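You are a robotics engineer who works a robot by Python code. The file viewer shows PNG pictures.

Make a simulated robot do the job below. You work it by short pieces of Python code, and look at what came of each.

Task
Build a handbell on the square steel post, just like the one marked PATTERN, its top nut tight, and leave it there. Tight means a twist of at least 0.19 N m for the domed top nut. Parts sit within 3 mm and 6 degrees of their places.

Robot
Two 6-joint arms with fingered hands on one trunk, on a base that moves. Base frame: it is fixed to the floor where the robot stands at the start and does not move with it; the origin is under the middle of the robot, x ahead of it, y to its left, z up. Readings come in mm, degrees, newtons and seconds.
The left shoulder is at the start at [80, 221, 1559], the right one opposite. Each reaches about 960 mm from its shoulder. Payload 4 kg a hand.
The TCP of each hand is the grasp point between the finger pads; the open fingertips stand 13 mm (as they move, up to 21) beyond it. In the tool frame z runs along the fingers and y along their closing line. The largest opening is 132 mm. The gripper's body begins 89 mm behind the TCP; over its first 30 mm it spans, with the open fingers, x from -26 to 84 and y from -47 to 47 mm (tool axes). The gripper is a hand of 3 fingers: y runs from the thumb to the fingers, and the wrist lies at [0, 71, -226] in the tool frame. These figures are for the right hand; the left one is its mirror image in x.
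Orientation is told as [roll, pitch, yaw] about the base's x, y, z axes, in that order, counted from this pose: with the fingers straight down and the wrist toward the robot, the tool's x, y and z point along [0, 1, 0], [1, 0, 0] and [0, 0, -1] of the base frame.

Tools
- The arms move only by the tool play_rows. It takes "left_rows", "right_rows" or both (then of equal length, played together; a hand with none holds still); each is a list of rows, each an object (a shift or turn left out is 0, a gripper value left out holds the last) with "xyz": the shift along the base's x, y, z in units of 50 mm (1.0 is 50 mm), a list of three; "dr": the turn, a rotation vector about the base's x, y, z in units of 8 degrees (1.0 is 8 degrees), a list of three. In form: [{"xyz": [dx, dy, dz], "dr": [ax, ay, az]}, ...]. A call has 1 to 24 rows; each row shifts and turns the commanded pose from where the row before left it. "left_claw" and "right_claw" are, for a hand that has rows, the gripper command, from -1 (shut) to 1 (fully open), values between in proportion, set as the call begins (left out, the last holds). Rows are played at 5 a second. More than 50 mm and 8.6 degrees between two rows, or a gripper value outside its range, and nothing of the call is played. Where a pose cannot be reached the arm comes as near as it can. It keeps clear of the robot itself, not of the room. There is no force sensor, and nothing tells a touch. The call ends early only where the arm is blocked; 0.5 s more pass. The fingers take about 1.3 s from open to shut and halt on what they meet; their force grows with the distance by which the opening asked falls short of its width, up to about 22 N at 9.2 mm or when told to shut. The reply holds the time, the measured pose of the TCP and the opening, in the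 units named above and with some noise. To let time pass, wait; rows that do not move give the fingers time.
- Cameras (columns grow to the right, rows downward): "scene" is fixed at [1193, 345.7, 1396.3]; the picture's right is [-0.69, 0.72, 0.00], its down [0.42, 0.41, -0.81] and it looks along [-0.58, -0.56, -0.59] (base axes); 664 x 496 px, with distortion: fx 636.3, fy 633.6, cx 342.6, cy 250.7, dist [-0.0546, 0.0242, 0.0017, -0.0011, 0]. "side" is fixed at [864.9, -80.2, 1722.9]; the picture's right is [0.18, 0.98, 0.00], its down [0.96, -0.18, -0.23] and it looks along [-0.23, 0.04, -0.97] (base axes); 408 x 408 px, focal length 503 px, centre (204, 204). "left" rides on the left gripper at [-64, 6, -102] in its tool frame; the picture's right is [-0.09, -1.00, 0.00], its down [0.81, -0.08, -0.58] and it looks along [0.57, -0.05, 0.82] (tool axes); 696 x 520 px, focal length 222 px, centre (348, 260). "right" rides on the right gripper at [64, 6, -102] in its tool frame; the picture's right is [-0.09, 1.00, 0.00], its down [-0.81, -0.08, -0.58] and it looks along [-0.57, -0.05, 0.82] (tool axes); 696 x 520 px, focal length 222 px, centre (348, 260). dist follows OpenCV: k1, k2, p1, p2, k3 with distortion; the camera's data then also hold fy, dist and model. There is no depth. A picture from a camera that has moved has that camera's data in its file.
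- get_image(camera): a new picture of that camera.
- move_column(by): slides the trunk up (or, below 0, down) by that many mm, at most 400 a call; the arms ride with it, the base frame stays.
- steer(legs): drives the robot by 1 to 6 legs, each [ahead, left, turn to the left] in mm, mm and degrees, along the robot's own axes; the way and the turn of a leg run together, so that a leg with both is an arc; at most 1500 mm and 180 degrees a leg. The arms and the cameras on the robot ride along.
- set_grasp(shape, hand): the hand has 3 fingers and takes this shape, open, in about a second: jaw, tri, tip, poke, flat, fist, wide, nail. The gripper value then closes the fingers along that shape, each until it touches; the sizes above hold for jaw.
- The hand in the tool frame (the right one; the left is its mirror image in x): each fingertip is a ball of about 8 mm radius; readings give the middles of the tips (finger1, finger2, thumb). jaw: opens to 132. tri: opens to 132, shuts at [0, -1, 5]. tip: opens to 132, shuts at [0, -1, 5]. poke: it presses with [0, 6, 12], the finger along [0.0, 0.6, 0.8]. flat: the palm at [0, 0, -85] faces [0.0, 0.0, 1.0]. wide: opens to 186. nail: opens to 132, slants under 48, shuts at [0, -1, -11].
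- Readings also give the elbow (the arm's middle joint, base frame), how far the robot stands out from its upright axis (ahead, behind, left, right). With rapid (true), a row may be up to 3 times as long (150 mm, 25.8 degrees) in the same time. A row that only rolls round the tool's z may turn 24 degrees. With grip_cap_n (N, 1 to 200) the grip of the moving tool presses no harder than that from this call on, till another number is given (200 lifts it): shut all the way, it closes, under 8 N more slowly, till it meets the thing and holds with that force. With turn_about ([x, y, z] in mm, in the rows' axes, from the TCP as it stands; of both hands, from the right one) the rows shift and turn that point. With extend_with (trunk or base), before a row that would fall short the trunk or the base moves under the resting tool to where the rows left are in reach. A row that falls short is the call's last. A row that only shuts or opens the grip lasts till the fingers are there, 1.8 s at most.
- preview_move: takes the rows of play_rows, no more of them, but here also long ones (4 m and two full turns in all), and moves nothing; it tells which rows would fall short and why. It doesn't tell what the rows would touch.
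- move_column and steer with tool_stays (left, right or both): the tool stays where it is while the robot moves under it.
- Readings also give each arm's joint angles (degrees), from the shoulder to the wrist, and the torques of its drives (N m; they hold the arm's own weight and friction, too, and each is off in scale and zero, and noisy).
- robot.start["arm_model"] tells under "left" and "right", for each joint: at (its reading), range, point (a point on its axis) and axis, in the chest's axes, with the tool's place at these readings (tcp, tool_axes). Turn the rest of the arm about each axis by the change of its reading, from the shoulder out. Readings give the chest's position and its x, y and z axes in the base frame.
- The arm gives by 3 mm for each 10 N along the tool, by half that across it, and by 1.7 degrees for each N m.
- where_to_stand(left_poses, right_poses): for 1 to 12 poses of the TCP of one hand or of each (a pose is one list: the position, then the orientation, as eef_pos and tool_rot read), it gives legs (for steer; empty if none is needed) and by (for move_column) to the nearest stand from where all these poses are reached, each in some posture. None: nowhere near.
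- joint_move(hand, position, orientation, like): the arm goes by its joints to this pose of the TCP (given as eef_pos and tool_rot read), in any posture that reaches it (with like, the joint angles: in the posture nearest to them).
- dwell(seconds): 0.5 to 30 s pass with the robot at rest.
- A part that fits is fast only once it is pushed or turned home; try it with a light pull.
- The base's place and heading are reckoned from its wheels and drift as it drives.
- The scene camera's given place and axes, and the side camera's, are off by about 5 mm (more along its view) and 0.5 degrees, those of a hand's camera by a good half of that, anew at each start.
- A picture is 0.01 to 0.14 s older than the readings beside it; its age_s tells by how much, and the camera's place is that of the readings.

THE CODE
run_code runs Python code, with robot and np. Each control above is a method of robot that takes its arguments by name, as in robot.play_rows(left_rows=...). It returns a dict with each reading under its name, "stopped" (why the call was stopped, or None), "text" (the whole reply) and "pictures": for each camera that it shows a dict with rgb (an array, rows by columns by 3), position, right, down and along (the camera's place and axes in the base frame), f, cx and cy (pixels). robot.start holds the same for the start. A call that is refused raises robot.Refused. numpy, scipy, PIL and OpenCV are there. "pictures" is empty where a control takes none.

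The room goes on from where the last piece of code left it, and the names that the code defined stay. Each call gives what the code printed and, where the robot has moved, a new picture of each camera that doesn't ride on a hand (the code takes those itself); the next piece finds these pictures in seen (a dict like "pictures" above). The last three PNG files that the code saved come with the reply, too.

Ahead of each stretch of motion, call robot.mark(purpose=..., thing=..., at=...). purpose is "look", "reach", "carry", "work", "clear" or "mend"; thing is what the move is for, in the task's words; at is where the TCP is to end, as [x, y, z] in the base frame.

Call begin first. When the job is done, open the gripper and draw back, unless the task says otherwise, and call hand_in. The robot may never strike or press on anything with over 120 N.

Request:
begin()

```text
The code runs in /workdir/runs/start0.
time: 0.0
left_eef_pos: [657.1, 188.7, 1013.9]
left_tool_rot: [0.0, 0.2, 0.0]
left_finger_gap: 131.9
left_shape: jaw
left_fingertips: [[-11.7, 74.2, 3.8], [11.9, 73.9, 4.2], [-0.1, -74.6, 3.6]]
left_joint angles: [-2.9, 52.7, 0.0, 23.3, 2.1, -115.9, 3.2]
left_joint torques: [-0.56, 21.79, -1.29, 6.88, 0.22, -0.71, -0.02]
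left_elbow: [398.4, 204.6, 1362.7]
right_eef_pos: [600.6, -220.5, 942.7]
right_tool_rot: [0.1, 0.1, 0.0]
right_finger_gap: 131.8
right_shape: jaw
right_fingertips: [[11.9, 74.2, 5.5], [-11.8, 73.2, 5.9], [0.3, -75.0, 4.5]]
right_joint angles: [0.0, 38.6, 0.0, 37.5, 0.0, -116.0, 0.0]
right_joint torques: [2.79, 20.44, -0.69, 8.87, -0.23, -0.65, -0.13]
right_elbow: [344.4, -220.7, 1291.3]
trunk travel left (down, up): [-811.0, 29.0]
robot x, y, heading: [2.5, -0.6, 0.3]
stands out: [784.0, 290.0, 296.0, 293.0]
chest position: [5.3, 0.6, 1559.7]
chest axes: [[1.0, 0.0, -0.0038], [0.0, 1.0, 0.0001], [0.0038, -0.0001, 1.0]]
at 0 s; pictures: scene, side
```

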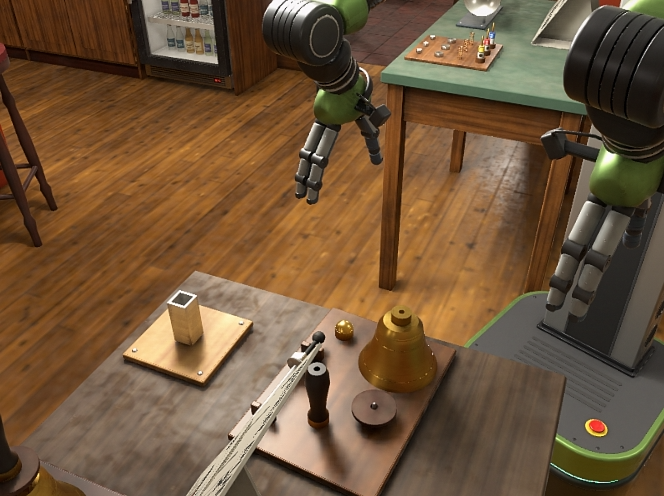

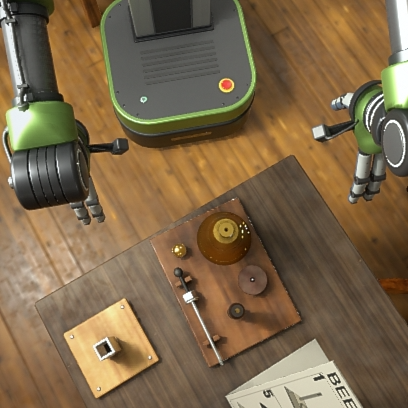

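```python
import cv2, json
from PIL import Image
print(robot.start.keys())
print(robot.start['arm_model'])
P={}
for c in ['scene','side','left','right']:
    r=robot.get_image(camera=c)
    p=r['pictures'][c]; P[c]=p
    print(c,{k:v for k,v in p.items() if k!='rgb'})
def sv(name,img,box=None,s=1):
    if box: img=img[box[1]:box[3],box[0]:box[2]]
    img=cv2.resize(np.ascontiguousarray(img),None,fx=s,fy=s,interpolation=cv2.INTER_CUBIC)
    Image.fromarray(img).save(name)
sv('scene.png',P['scene']['rgb'],(0,250,500,496),3)
sv('left.png',P['left']['rgb'],None,2)
sv('right.png',P['right']['rgb'],None,2)
```

```text
dict_keys(['stopped', 'text', 'time', 'left_eef_pos', 'left_tool_rot', 'left_finger_gap', 'left_shape', 'left_fingertips', 'left_joint angles', 'left_joint torques', 'left_elbow', 'right_eef_pos', 'right_tool_rot', 'right_finger_gap', 'right_shape', 'right_fingertips', 'right_joint angles', 'right_joint torques', 'right_elbow', 'trunk travel left (down, up)', 'robot x, y, heading', 'stands out', 'chest position', 'chest axes', 'pictures', 'arm_model'])
{'left': {'at': [-2.93, 52.69, 0.0, 23.32, 2.08, -115.9, 3.15], 'range': [[-107.0, 107.0], [-66.0, 124.0], [0.0, 0.0], [2.0, 147.0], [-164.0, 164.0], [-115.0, 115.0], [-172.0, 172.0]], 'point': [[73.6, 221.0, 104.0], [74.0, 221.0, 0.4], [163.7, 216.4, -67.4], [395.6, 204.6, -195.5], [492.8, 199.6, -258.4], [718.4, 188.1, -313.7], [673.6, 188.1, -367.5]], 'axis': [[-0.0038, 0.0001, 1.0], [-0.0511, -0.9987, -0.0001], [0.0, 0.0, 0.0], [-0.0511, -0.9987, -0.0001], [-0.97, 0.0496, 0.2379], [-0.0424, -0.9985, 0.0352], [0.639, 0.0, 0.7692]], 'slides': [False, False, False, False, False, False, False], 'tcp': [648.8, 188.1, -539.7], 'tool_axes': [[0.0001, 1.0, 0.0], [1.0, -0.0001, 0.0049], [0.0049, 0.0, -1.0]]}, 'right':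 {'at': [0.0, 38.63, 0.0, 37.54, -0.01, -116.02, 0.0], 'range': [[-107.0, 107.0], [-66.0, 124.0], [0.0, 0.0], [2.0, 147.0], [-164.0, 164.0], [-115.0, 115.0], [-172.0, 172.0]], 'point': [[73.6, -220.7, 104.1], [74.0, -220.7, 0.4], [144.6, -220.7, -87.2], [338.8, -220.7, -267.8], [436.2, -220.7, -330.4], [662.3, -220.8, -385.2], [617.6, -220.8, -439.1]], 'axis': [[0.0038, -0.0001, -1.0], [-0.0001, -1.0, 0.0001], [0.0, 0.0, 0.0], [-0.0001, -1.0, 0.0001], [0.9719, -0.0001, -0.2354], [0.0, -1.0, 0.0002], [-0.6379, -0.0001, -0.7702]], 'slides': [False, False, False, False, False, False, False], 'tcp': [593.0, -220.8, -611.2], 'tool_axes': [[0.0, 1.0, -0.0002], [1.0, 0.0, 0.0064], [0.0064, -0.0002, -1.0]]}}
scene {'position': array([1193. ,  345.7, 1396.3]), 'right': array([-0.6931,  0.7208,  0.    ]), 'down': array([ 0.4235,  0.4073, -0.8092]), 'along': array([-0.5833, -0.5609, -0.5876]), 'f': 636.3, 'cx': 342.6, 'cy': 250.7, 'fy': 633.6, 'dist': array([-0.0546,  0.0242,  0.0017, -0.0011,  0.    ]), 'model': 'radial', 'age_s': 0.109}
side {'position': array([ 864.9,  -80.2, 1722.9]), 'right': array([0.1813, 0.9834, 0.    ]), 'down': array([ 0.9563, -0.1763, -0.2331]), 'along': array([-0.2293,  0.0423, -0.9724]), 'f': 502.8, 'cx': 204.0, 'cy': 204.0, 'age_s': 0.071}
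left {'position': array([ 661.9,  122.2, 1116.4]), 'right': array([-0.9956, -0.0939,  0.0018]), 'down': array([-0.0758,  0.8144,  0.5753]), 'along': array([-0.0555,  0.5726, -0.8179]), 'f': 222.1, 'cx': 348.0, 'cy': 260.0, 'age_s': 0.035}
right {'position': array([ 605. , -156.9, 1044.1]), 'right': array([ 0.9957, -0.0924, -0.0018]), 'down': array([-0.0745, -0.8151,  0.5745]), 'along': array([-0.0546, -0.5719, -0.8185]), 'f': 222.1, 'cx': 348.0, 'cy': 260.0, 'age_s': 0.038}
at 0 s; pictures: scene.png, left.png, right.png
```

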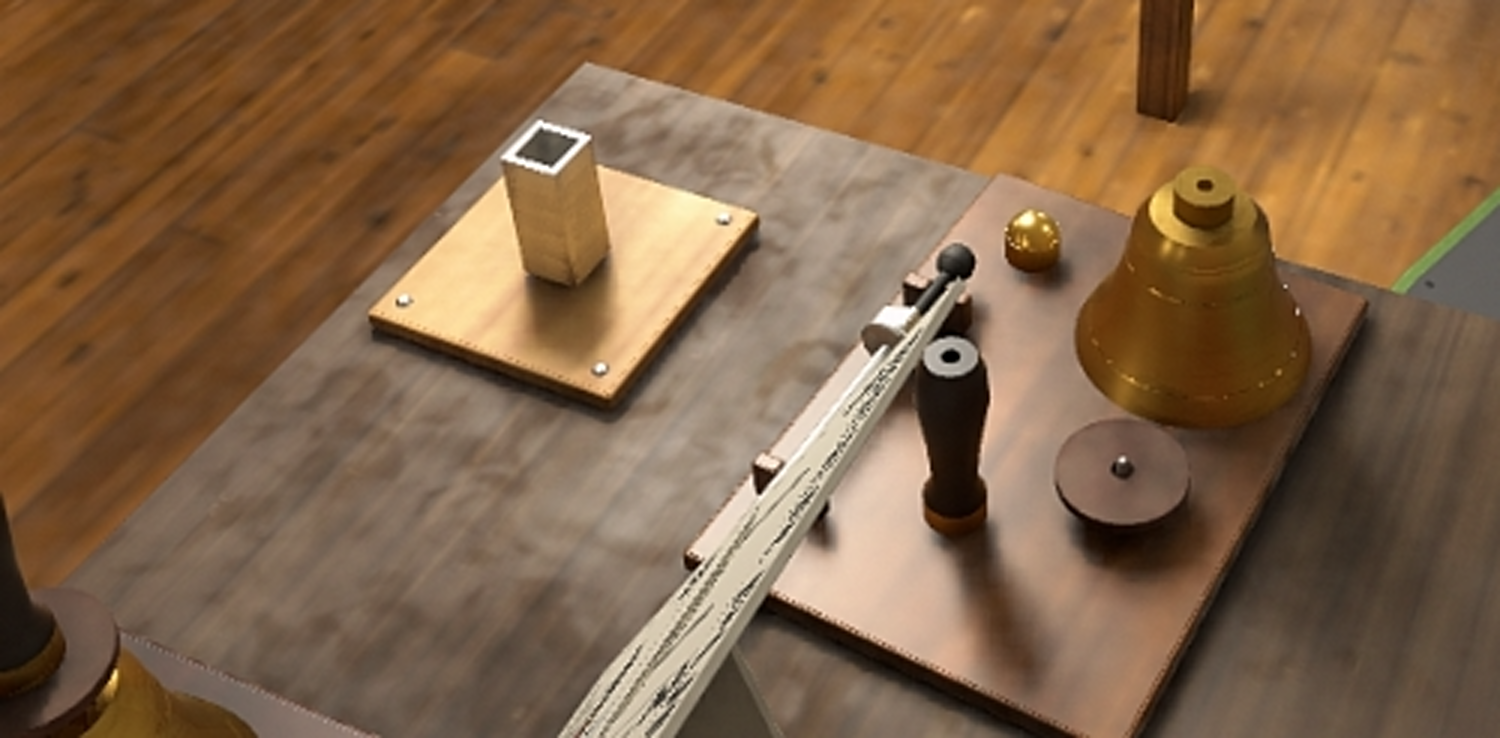

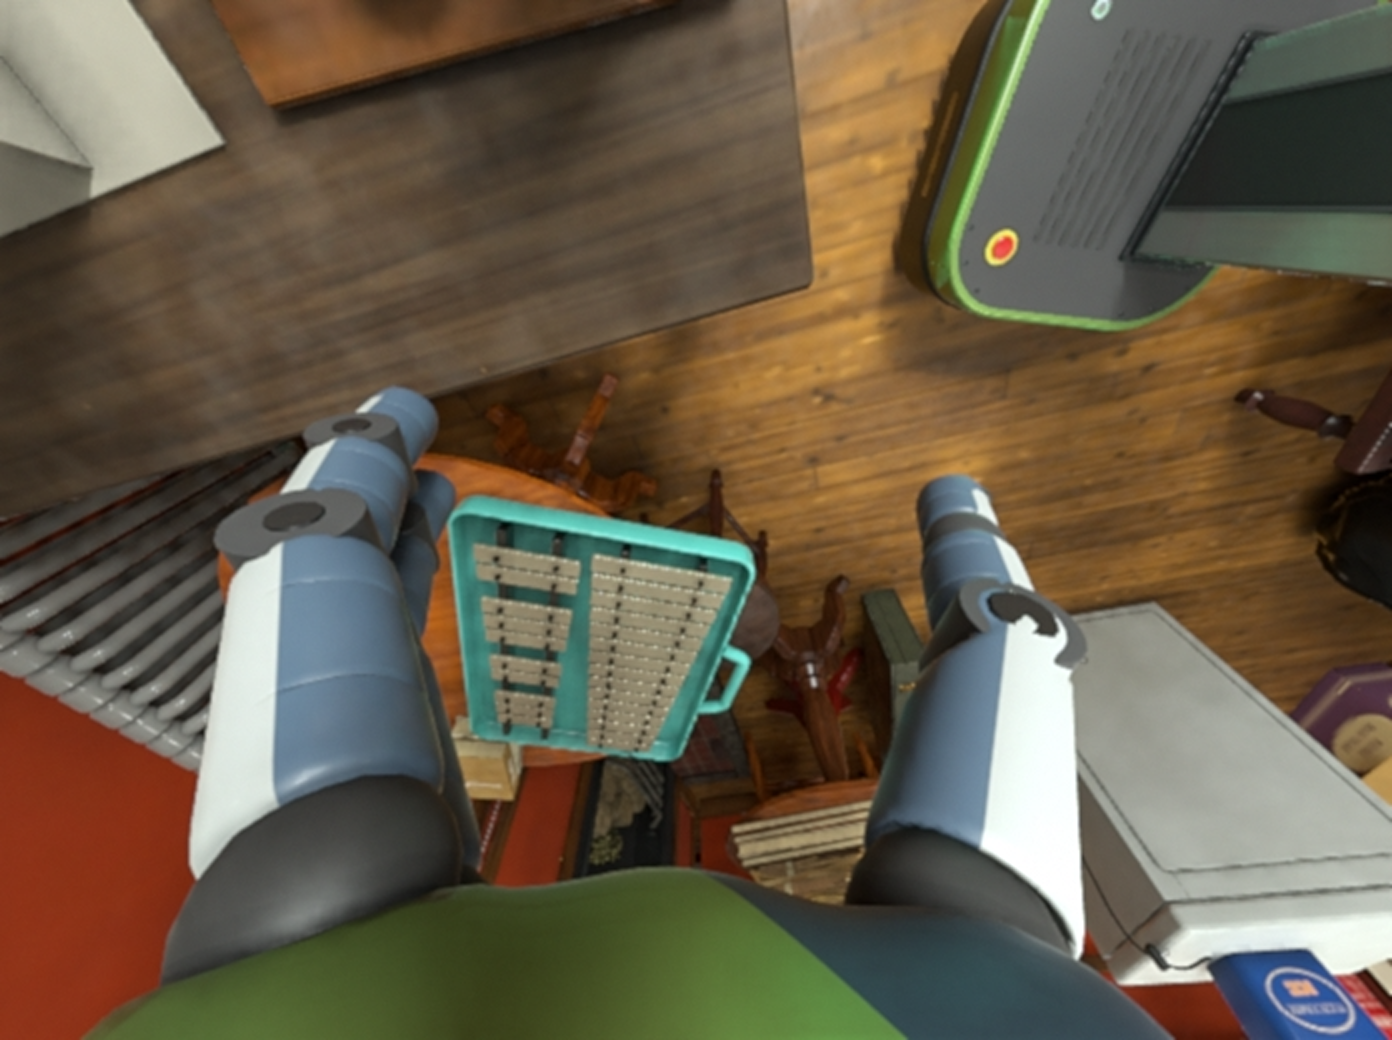

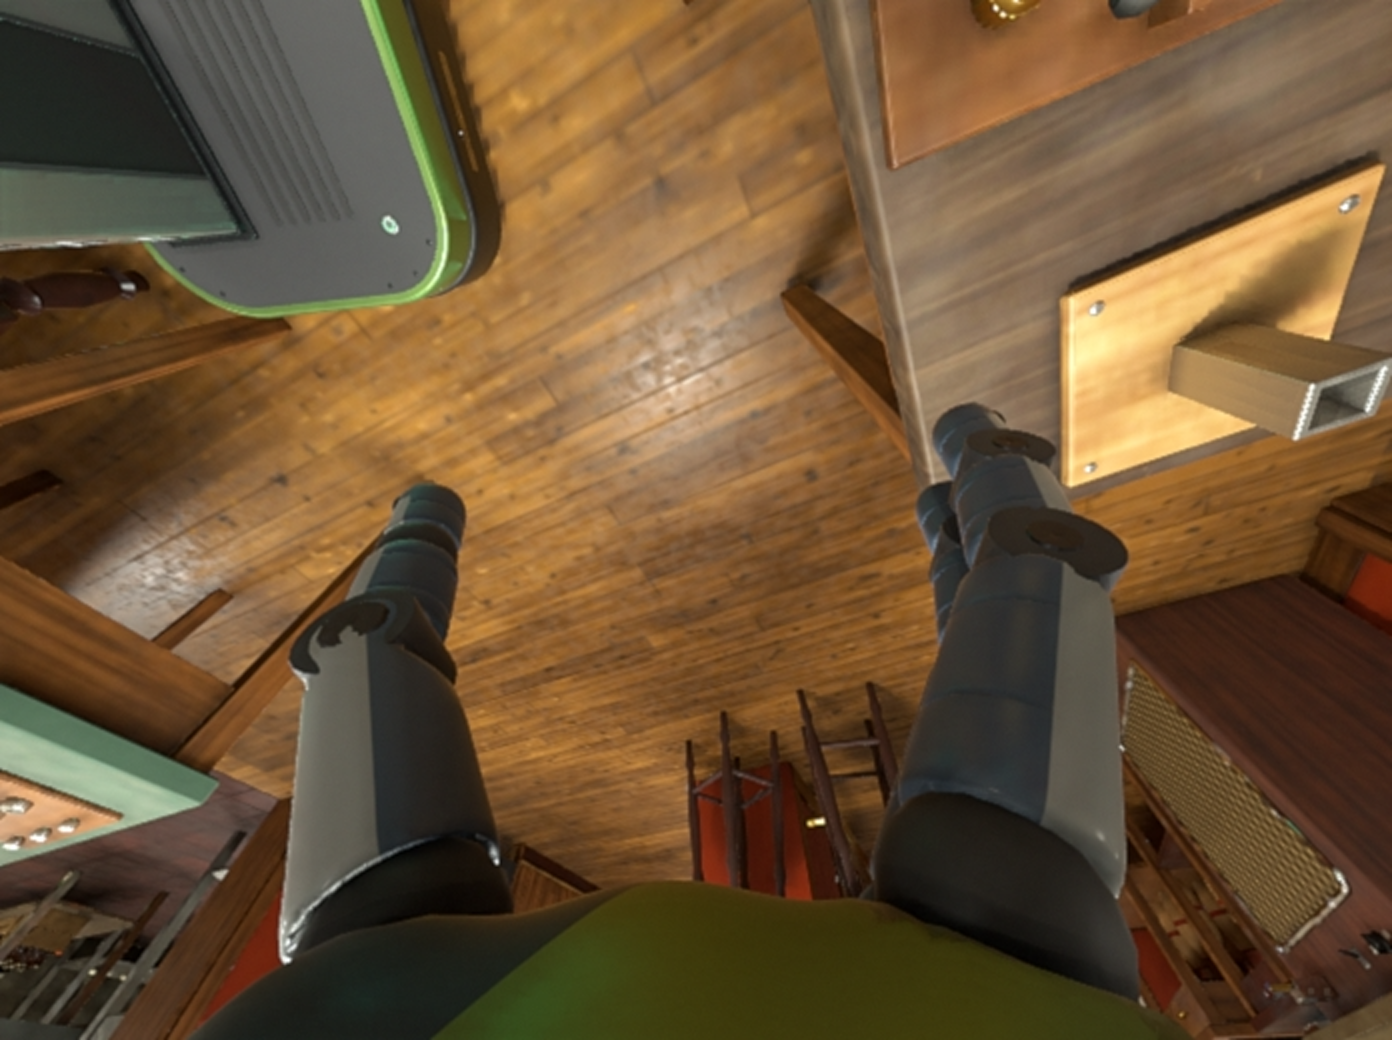

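```python
def avg(c,n=6):
    ims=[]
    for i in range(n):
        p=robot.get_image(camera=c)['pictures'][c]; ims.append(p['rgb'].astype(np.float32))
    p=dict(p); p['rgb']=np.clip(np.mean(ims,0)+.5,0,255).astype(np.uint8)
    return p
for c in ['scene','side']: P[c]=avg(c)
sv('side.png',P['side']['rgb'],(130,180,408,408),5)
sv('scene2.png',P['scene']['rgb'],(200,290,470,496),5)
sv('scene3.png',P['scene']['rgb'],(0,376,160,496),7)
```

```text
at 0 s; pictures: side.png, scene2.png, scene3.png
```

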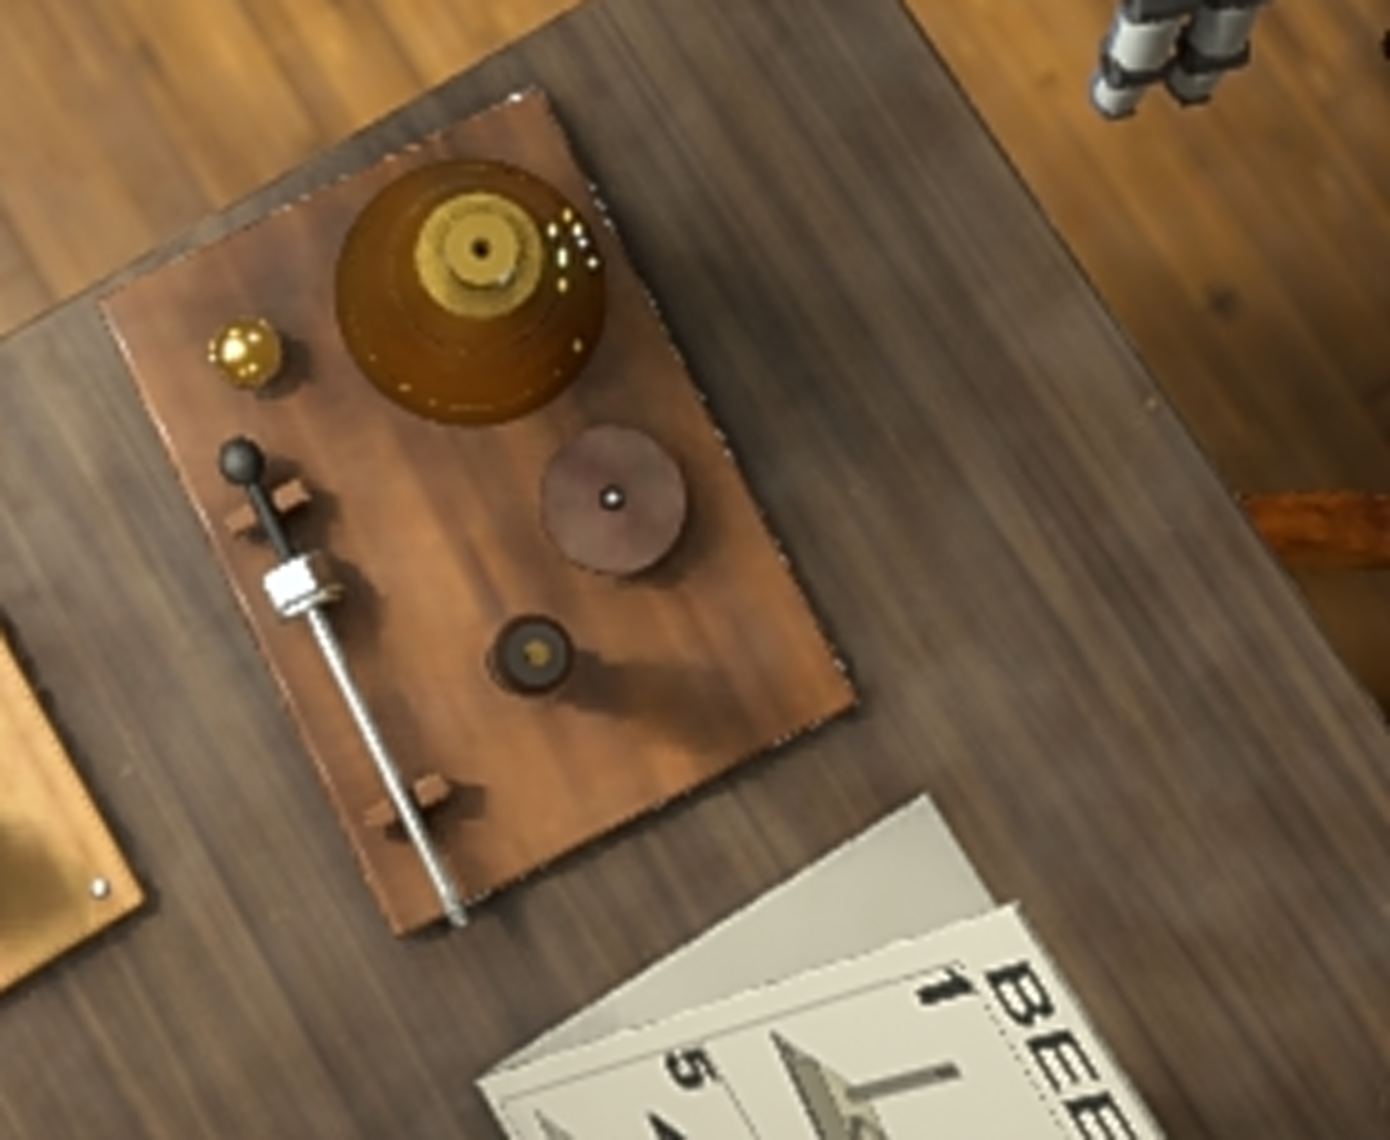

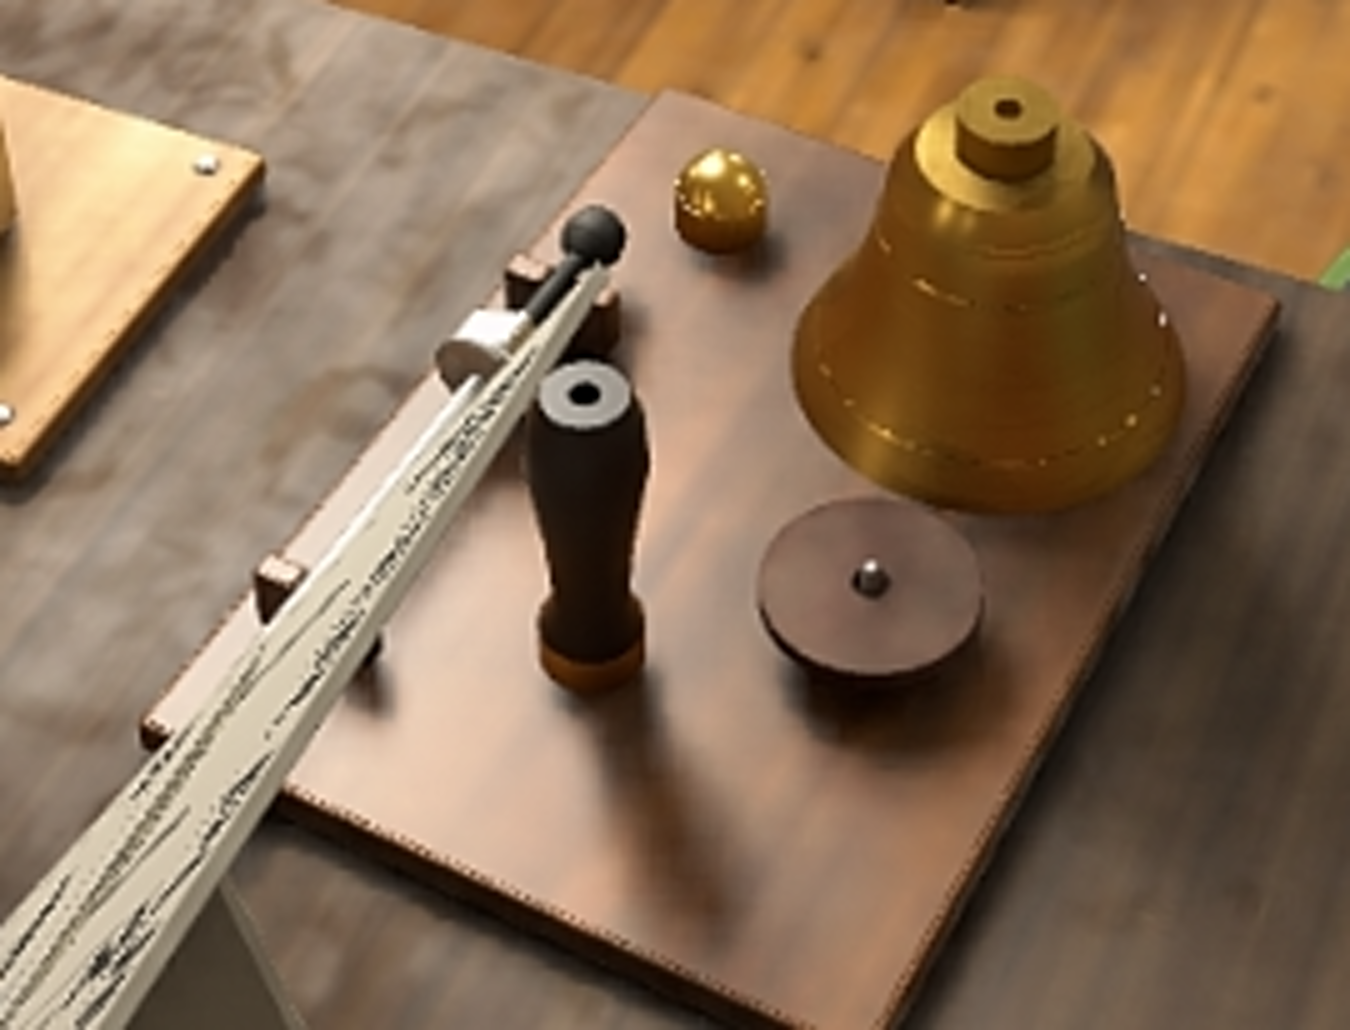

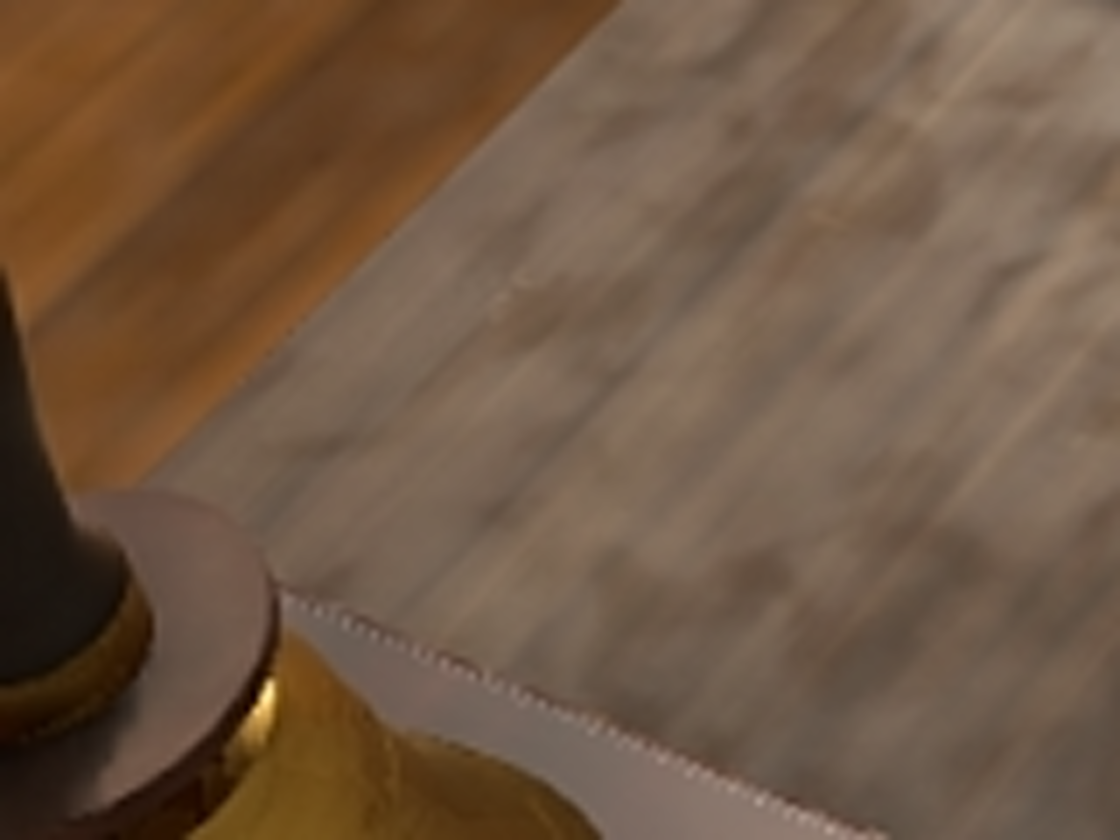

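```python
from scipy.spatial.transform import Rotation as Rot
def ray(p,u,v):
    if 'dist' in p:
        K=np.array([[p['f'],0,p['cx']],[0,p['fy'],p['cy']],[0,0,1]])
        x,y=cv2.undistortPoints(np.array([[[u,v]]],float),K,np.array(p['dist']))[0,0]
    else:
        x=(u-p['cx'])/p['f']; y=(v-p['cy'])/p['f']
    d=x*np.array(p['right'])+y*np.array(p['down'])+np.array(p['along'])
    return np.array(p['position'],float),d/np.linalg.norm(d)
def proj(p,X):
    X=np.atleast_2d(X)-p['position']
    c=np.stack([X@p['right'],X@p['down'],X@p['along']],1)
    x=c[:,0]/c[:,2]; y=c[:,1]/c[:,2]
    if 'dist' in p:
        k1,k2,p1,p2,k3=p['dist']; r2=x*x+y*y; f=1+k1*r2+k2*r2*r2
        x,y=x*f+2*p1*x*y+p2*(r2+2*x*x), y*f+p1*(r2+2*y*y)+2*p2*x*y
    return np.stack([x*p['f']+p['cx'],y*p.get('fy',p['f'])+p['cy']],1)
def tri(*rays):
    A=np.zeros((3,3));b=np.zeros(3)
    for o,d in rays:
        M=np.eye(3)-np.outer(d,d);A+=M;b+=M@o
    X=np.linalg.solve(A,b)
    return X,[round(float(np.linalg.norm(np.cross(X-o,d))),2) for o,d in rays]
def onz(r,z):
    o,d=r; return o+d*(z-o[2])/d[2]
def un(uv,box,s): return (box[0]+(uv[0]+.5)/s-.5, box[1]+(uv[1]+.5)/s-.5)
np.set_printoptions(precision=2,suppress=True,linewidth=150)
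pts={'bellhole':((1008,107),(481,248)),'handlehole':((585,394),(536,653)),'peg':((871,572),(612,496)),'ball':((594,236),(241,461)),'nut':((720,195),(245,352)),
'c1':((668,90),(100,300)),'c2':((1278,300),(540,90)),'c3':((141,722),(400,937)),'screw':((5,413),(99,887))}
for k,(a,b) in pts.items():
    print(k,tri(ray(P['scene'],*un(a,(200,290),5)),ray(P['side'],*un(b,(130,180),5))))
sv('side2.png',P['side']['rgb'],(50,285,175,408),9)
sv('scene4.png',P['scene']['rgb'],(115,275,265,395),8)
sv('right2.png',P['right']['rgb'],(516,70,696,260),6)
```

```text
bellhole (array([714.53, -14.08, 871.86]), [0.43, 0.43])
handlehole (array([852.09, -22.42, 868.2 ]), [0.19, 0.19])
peg (array([800.92,  20.67, 799.24]), [0.03, 0.03])
ball (array([ 764.31, -110.78,  798.25]), [0.7, 0.7])
nut (array([ 723.86, -102.64,  791.4 ]), [0.61, 0.61])
c1 (array([ 692.56, -153.71,  779.43]), [0.69, 0.69])
c2 (array([641.71,  27.25, 780.78]), [0.41, 0.41])
c3 (array([940.47, -84.39, 777.97]), [1.17, 1.17])
screw (array([ 904.08, -187.84,  779.45]), [1.44, 1.44])
at 0 s; pictures: side2.png, scene4.png, right2.png
```

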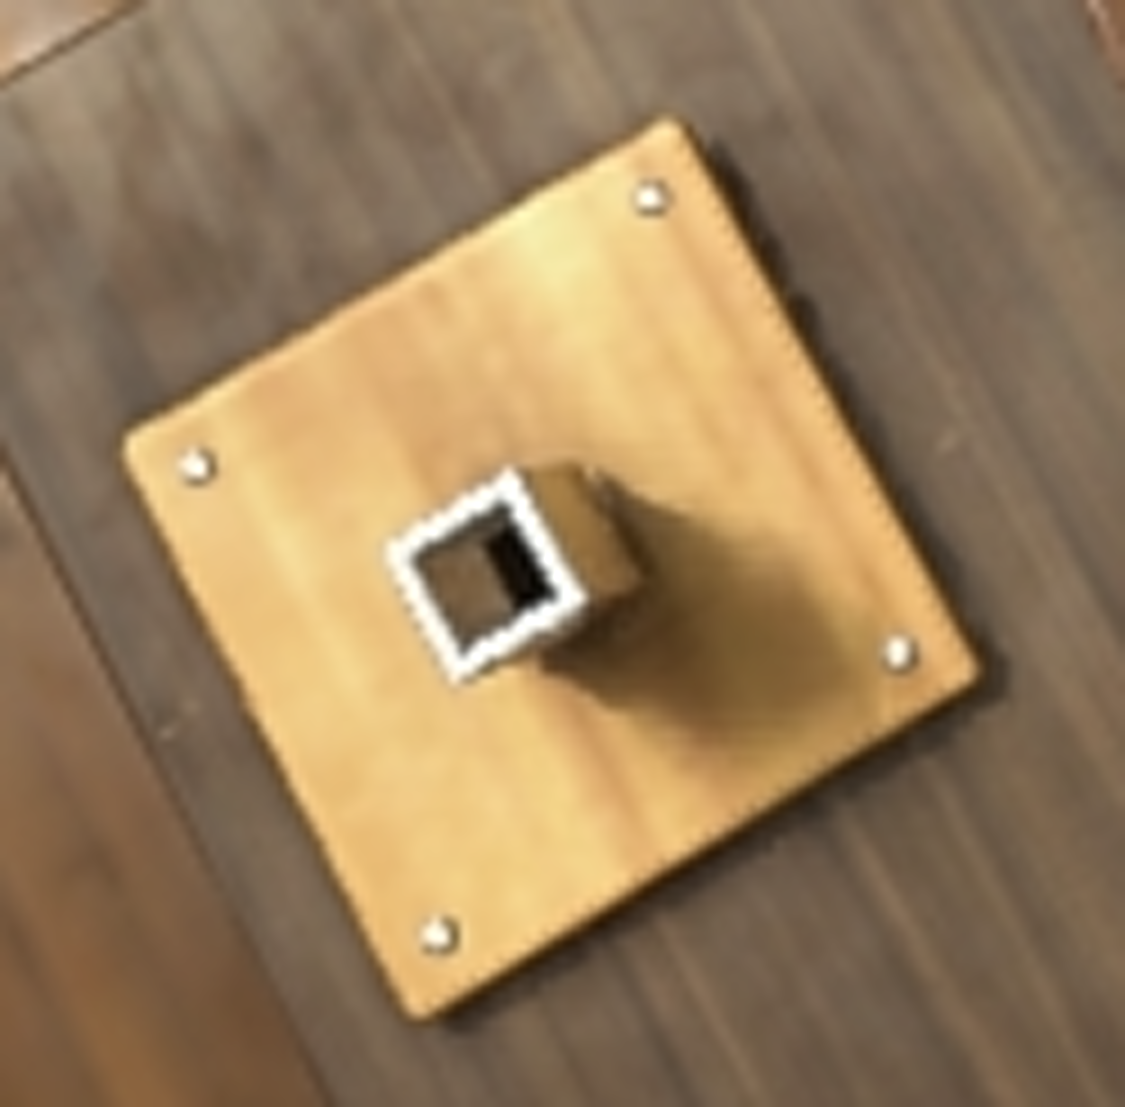

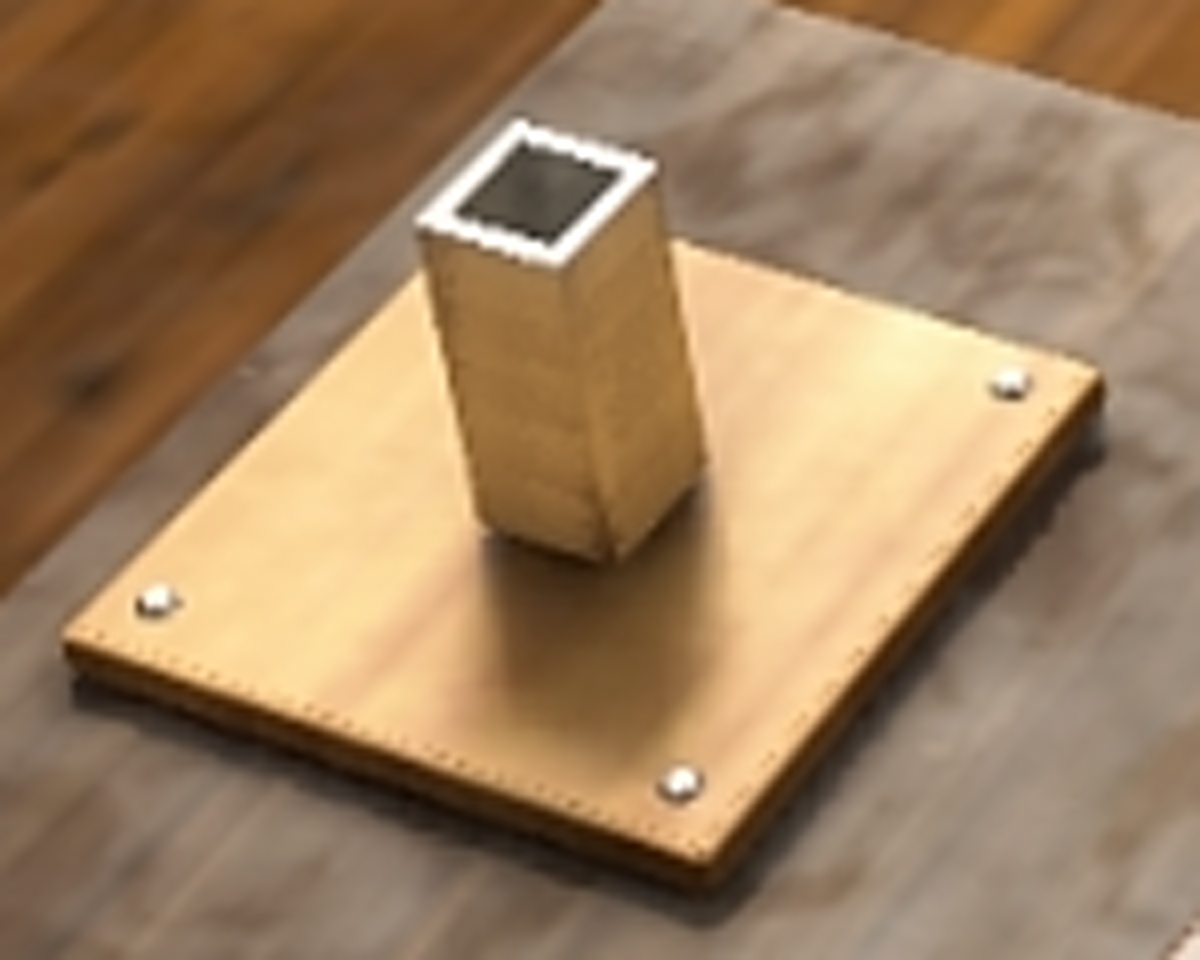

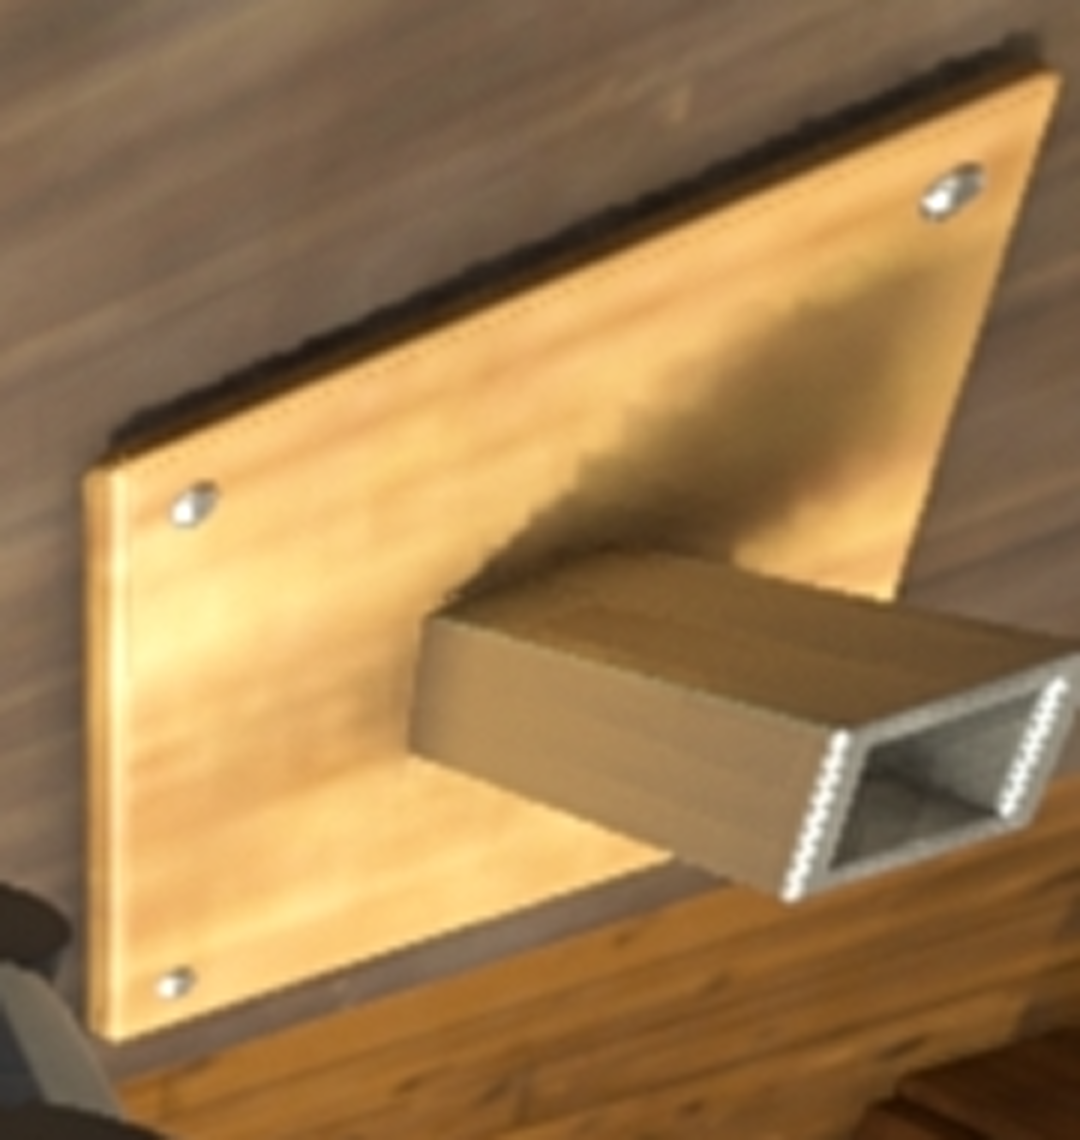

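```python
S=lambda uv:ray(P['scene'],*un(uv,(115,275),8)); D=lambda uv:ray(P['side'],*un(uv,(50,285),9)); Rr=lambda uv:ray(P['right'],*un(uv,(516,70),6))
for a,b,c in [((517,119),(384,551),(785,902)),((660,163),(516,467),(836,731)),((560,268),(587,599),None),((415,220),(456,684),(1030,820)),((1009,383),(650,197),(195,503)),((680,783),(898,653),(953,192)),((156,601),(437,936),None),(None,(197,466),(175,983))]:
    rs=[]
    if a: rs.append(S(a))
    rs.append(D(b))
    x=tri(*rs) if a else None
    if c: rs.append(Rr(c))
    print(x,tri(*rs), onz(Rr(c),x[0][2]) if (c and a) else '')
D1=lambda uv:ray(P['side'],*un(uv,(130,180),5)); S1=lambda uv:ray(P['scene'],*un(uv,(200,290),5))
print('rod tip',onz(D1((461,922)),798),'block',onz(D1((292,583)),808),onz(D1((310,604)),798))
print('sheet corner',tri(S1((605,262)),D1((476,1083))), tri(S1((605,262)),D1((1018,905))))
print('base corner',onz(D1((927,795)),766),onz(D1((476,1083)),766))
print('table corners',onz(ray(P['side'],292,155),766),onz(ray(P['side'],35,304),766))
print('pattern',onz(ray(P['scene'],-5,470),880))
print('bell dia',np.linalg.norm(onz(D1((335,295)),782)-onz(D1((606,290)),782)),'knob',np.linalg.norm(onz(D1((444,248)),871)-onz(D1((518,248)),871)),'disc',np.linalg.norm(onz(D1((540,500)),795)-onz(D1((688,500)),795)),'handle',np.linalg.norm(onz(D1((496,653)),855)-onz(D1((574,653)),855)),'nut',np.linalg.norm(onz(D1((210,352)),790)-onz(D1((283,352)),790)))
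sv('side3.png',P['side']['rgb'],(160,235,240,375),9)
sv('scene5.png',P['scene']['rgb'],(270,310,370,390),12)
```

```text
(array([ 866.66, -271.38,  850.22]), [2.06, 2.06]) (array([ 868.04, -268.97,  854.71]), [2.46, 3.11, 1.52]) [ 876.91 -272.01  850.22]
(array([ 856.11, -245.38,  849.29]), [2.06, 2.06]) (array([ 857.83, -242.4 ,  854.45]), [2.59, 3.45, 1.78]) [ 867.32 -244.29  849.29]
(array([ 882.34, -236.08,  848.13]), [2.45, 2.45]) (array([ 882.34, -236.08,  848.13]), [2.45, 2.45]) 
(array([ 892.92, -261.71,  849.71]), [2.48, 2.48]) (array([ 894.39, -258.64,  855.  ]), [2.92, 3.76, 1.79]) [ 905.48 -261.31  849.71]
(array([ 807.28, -223.97,  781.07]), [1.95, 1.95]) (array([ 809.53, -220.52,  786.71]), [2.43, 3.73, 2.24]) [ 815.78 -220.26  781.07]
(array([ 904.73, -188.33,  779.21]), [2.0, 2.0]) (array([ 906.73, -184.45,  787.29]), [3.06, 4.4, 2.51]) [ 919.6  -184.08  779.21]
(array([ 941.78, -286.37,  779.51]), [2.78, 2.78]) (array([ 941.78, -286.37,  779.51]), [2.78, 2.78]) 
None (array([ 842.46, -316.25,  791.58]), [1.26, 1.26]) 
rod tip [936.86 -61.63 798.  ] block [811.09 -99.42 808.  ] [819.05 -94.53 798.  ]
sheet corner (array([926.1 , -24.35, 966.59]), [60.64, 60.64]) (array([ 939.99,   77.4 , 1038.2 ]), [0.45, 0.45])
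base corner [926.6  116.03 766.  ] [994.49 -66.15 766.  ]
table corners [571.93 153.16 766.  ] [ 770.93 -383.87  766.  ]
pattern [1163.48 -138.68  880.  ]
bell dia 102.6683491100024 knob 25.48071011931011 disc 54.22042222251649 handle 26.356727248656547 nut 27.259270912592307
at 0 s; pictures: side3.png, scene5.png
```

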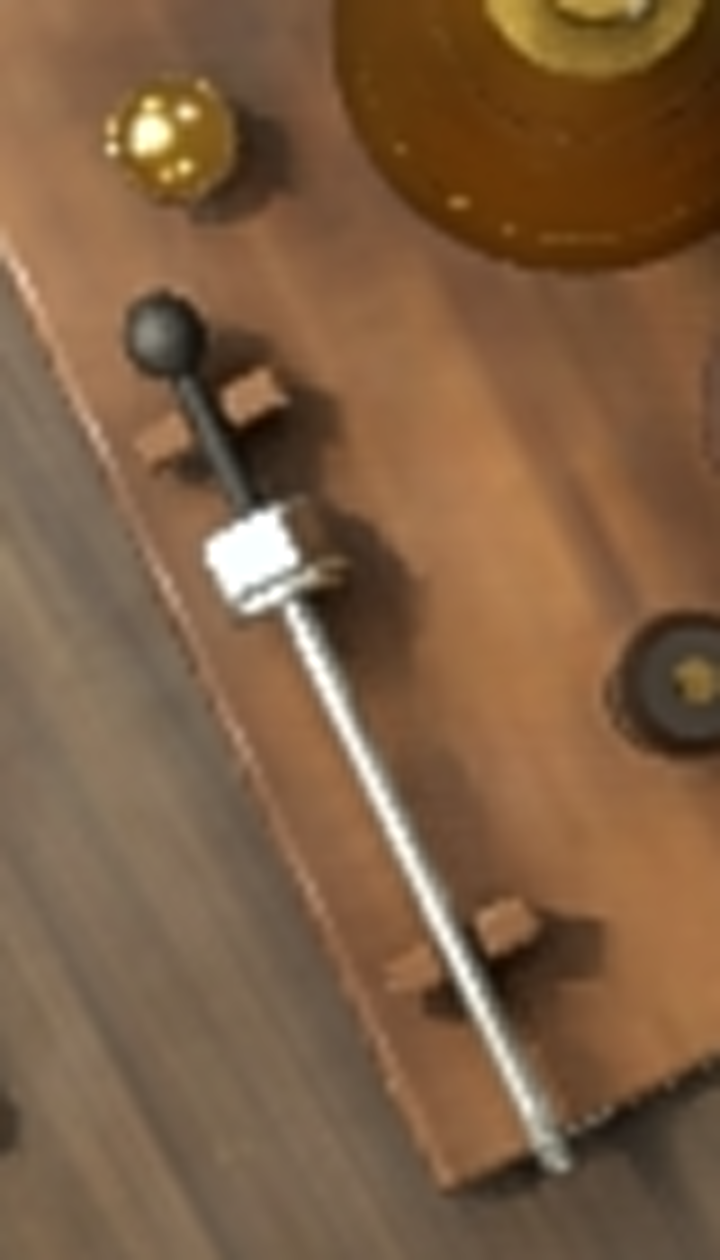

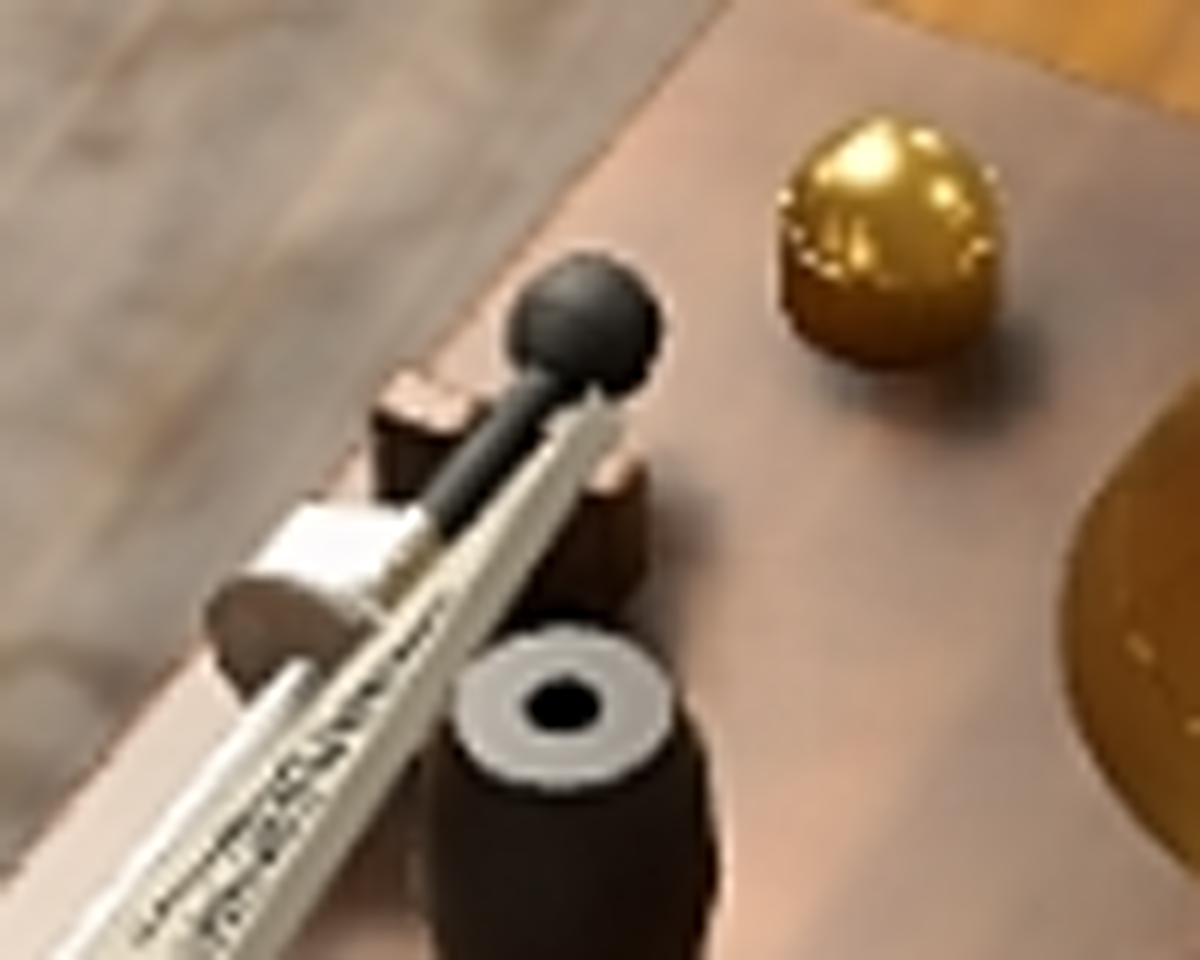

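```python
from scipy.optimize import least_squares
AM=robot.start['arm_model']
R0=np.array([[0,1,0],[1,0,0],[0,0,-1.]]).T
def rpy2R(rpy): return Rot.from_euler('xyz',rpy,degrees=True).as_matrix()@R0
def R2rpy(R): return Rot.from_matrix(R@R0.T).as_euler('xyz',degrees=True)
def rotm(a,th):
    K=np.array([[0,-a[2],a[1]],[a[2],0,-a[0]],[-a[1],a[0],0]]); return np.eye(3)+np.sin(th)*K+(1-np.cos(th))*K@K
IDX=[0,1,3,4,5,6]
def fk(h,q,full=False):
    m=AM[h]; R=np.eye(3); t=np.zeros(3); ax=[];pt=[]
    for k,i in enumerate(IDX):
        a=np.array(m['axis'][i]);a=a/np.linalg.norm(a);p=np.array(m['point'][i])
        ax.append(R@a);pt.append(R@p+t)
        Ri=rotm(a,np.radians(q[k]-m['at'][i])); t=R@(p-Ri@p)+t; R=R@Ri
    T=R@np.array(m['tcp'])+t; RR=R@np.array(m['tool_axes']).T
    return (T,RR,np.array(ax),np.array(pt)) if full else (T,RR)
def lims(h): return np.array([AM[h]['range'][i] for i in IDX])
def ik(h,p,R,q0,it=60):
    q=np.array(q0,float);L=lims(h)
    for _ in range(it):
        T,RR,ax,pt=fk(h,q,True)
        e=np.r_[p-T,200*Rot.from_matrix(R@RR.T).as_rotvec()]
        if np.linalg.norm(e)<.2: break
        J=np.r_[np.cross(ax,T-pt).T,200*ax.T]
        dq=np.degrees(np.linalg.solve(J.T@J+25*np.eye(6),J.T@e))
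        dq*=min(1,20/np.abs(dq).max())
        q=np.clip(q+dq,L[:,0],L[:,1])
    return q,np.linalg.norm(e)
def Rz(a): return rotm(np.array([0,0,1.]),np.radians(a))
def toR(head,tilt):
    # tool z: heading `head`, `tilt` deg up from straight down; tool x (camera) on the upper/far side
    t=np.radians(tilt); z=np.array([np.sin(t),0,-np.cos(t)]); x=np.array([np.cos(t),0,np.sin(t)])
    return Rz(head)@np.stack([x,np.cross(z,x),z],1)
def inchest(p,R,st):
    bx,by,bh,cz=st; B=Rz(bh)
    return B.T@(np.array(p,float)-np.array([bx,by,cz]))-np.array([3,0,0]),B.T@R
def best(h,p,R,st,seeds=None):
    pc,Rc=inchest(p,R,st); out=[]
    for s in seeds or [[0,40,50,0,-80,0],[0,40,50,50,-80,-90],[0,40,50,-50,-80,90],[0,40,50,-90,60,0],[0,40,50,90,60,0],[0,40,50,0,-60,160],[0,40,50,0,-60,-160]]:
        q,e=ik(h,pc,Rc,s)
        if e<1 and not any(np.abs(q-o).max()<2 for o in out): out.append(q)
    return out
print(R2rpy(toR(16,0)))
poses={'rodpick':((850,-86,798),toR(16,0)),'rodin':((875,-254,885),toR(20,90)),'rodhi':((875,-254,970),toR(20,90)),'bellpick':((714,-14,845),toR(20,60)),'bellhi':((875,-254,1060),toR(20,60)),'bellin':((875,-254,840),toR(20,60)),'disc':((801,21,795),toR(20,0)),'handle':((852,-22,845),toR(20,60)),'nut':((724,-103,790),toR(20,0)),'nutin':((875,-254,980),toR(20,0))}
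for st in [(200,-100,20,1400),(220,-150,20,1450),(220,0,0,1400)]:
    print(st)
    for k,(p,R) in poses.items(): print('  ',k,[np.round(q) for q in best('right',p,R,st)])
```

```text
[  0.   0. -74.]
(200, -100, 20, 1400)
   rodpick [array([  6.,  26.,  61.,  40., -89.,  86.]), array([   6.,   26.,   61., -140.,   89.,  -94.])]
   rodin [array([ 39.,   1.,  71.,  93., -80., -18.])]
   rodhi [array([ 39.,  -3.,  90.,  90., -79.,  -3.])]
   bellpick [array([-13., -20., 103.,  59., -34.,  44.]), array([ -13.,  -20.,  103., -121.,   34., -136.])]
   bellhi [array([ 36.,   5., 116.,  66., -94.,  52.]), array([  36.,    5.,  116., -114.,   94., -128.])]
   bellin [array([ 36.,   1.,  83.,  68., -79.,  18.]), array([  36.,    1.,   83., -112.,   79., -162.])]
   disc [array([ -6.,  25.,  62.,  40., -84.,  93.]), array([  -6.,   25.,   62., -140.,   84.,  -87.])]
   handle [array([ -0.,  -2.,  86.,  63., -46.,  36.]), array([  -0.,   -2.,   86., -117.,   46., -144.])]
   nut [array([  4.,   5.,  89.,  40., -96.,  89.]), array([   4.,    5.,   89., -140.,   96.,  -91.])]
   nutin []
(220, -150, 20, 1450)
   rodpick [array([  1.,  27.,  50.,  41., -78.,  84.]), array([   1.,   27.,   50., -139.,   78.,  -96.])]
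   rodin [array([ 32.,   0.,  62.,  98., -74., -28.])]
   rodhi [array([ 32.,  -6.,  85.,  94., -72., -12.])]
   bellpick [array([-25., -15.,  91.,  63., -20.,  41.]), array([ -25.,  -15.,   91., -117.,   20., -139.])]
   bellhi [array([ 29.,  -3., 115.,  63., -85.,  48.]), array([  29.,   -3.,  115., -117.,   85., -132.])]
   bellin [array([ 29.,  -1.,  77.,  71., -69.,  13.]), array([  29.,   -1.,   77., -109.,   69., -167.])]
   disc [array([-12.,  29.,  46.,  42., -71.,  90.]), array([ -12.,   29.,   46., -138.,   71.,  -90.])]
   handle [array([ -8.,   1.,  75.,  70., -35.,  29.]), array([  -8.,    1.,   75., -110.,   35., -151.])]
   nut [array([ -3.,   6.,  80.,  40., -85.,  89.]), array([  -3.,    6.,   80., -140.,   84.,  -91.])]
   nutin []
(220, 0, 0, 1400)
   rodpick [array([ -7.,  34.,  47.,  39., -89.,  77.]), array([  -7.,   34.,   47., -141.,   89., -103.])]
   rodin [array([ 24.,  13.,  55.,  92., -85., -21.])]
   rodhi [array([ 24.,   8.,  77.,  90., -85.,  -4.])]
   bellpick [array([-16., -16., 101.,  65., -49.,  33.]), array([ -16.,  -16.,  101., -115.,   49., -147.])]
   bellhi [array([ 22.,  14., 103.,  68., -97.,  48.]), array([  22.,   14.,  103., -112.,   97., -132.])]
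   bellin [array([ 22.,  12.,  69.,  68., -83.,  14.]), array([  22.,   12.,   69., -112.,   83., -166.])]
   disc [array([-18.,  30.,  54.,  40., -86.,  85.]), array([ -18.,   30.,   54., -140.,   86.,  -95.])]
   handle [array([ -9.,   4.,  80.,  66., -55.,  29.]), array([  -9.,    4.,   80., -114.,   55., -151.])]
   nut [array([  -7.,   11.,   81.,   39., -100.,   81.]), array([  -6.,   11.,   81., -141.,  100.,  -99.])]
   nutin []
at 0 s; pictures: none, as the robot has not moved
```

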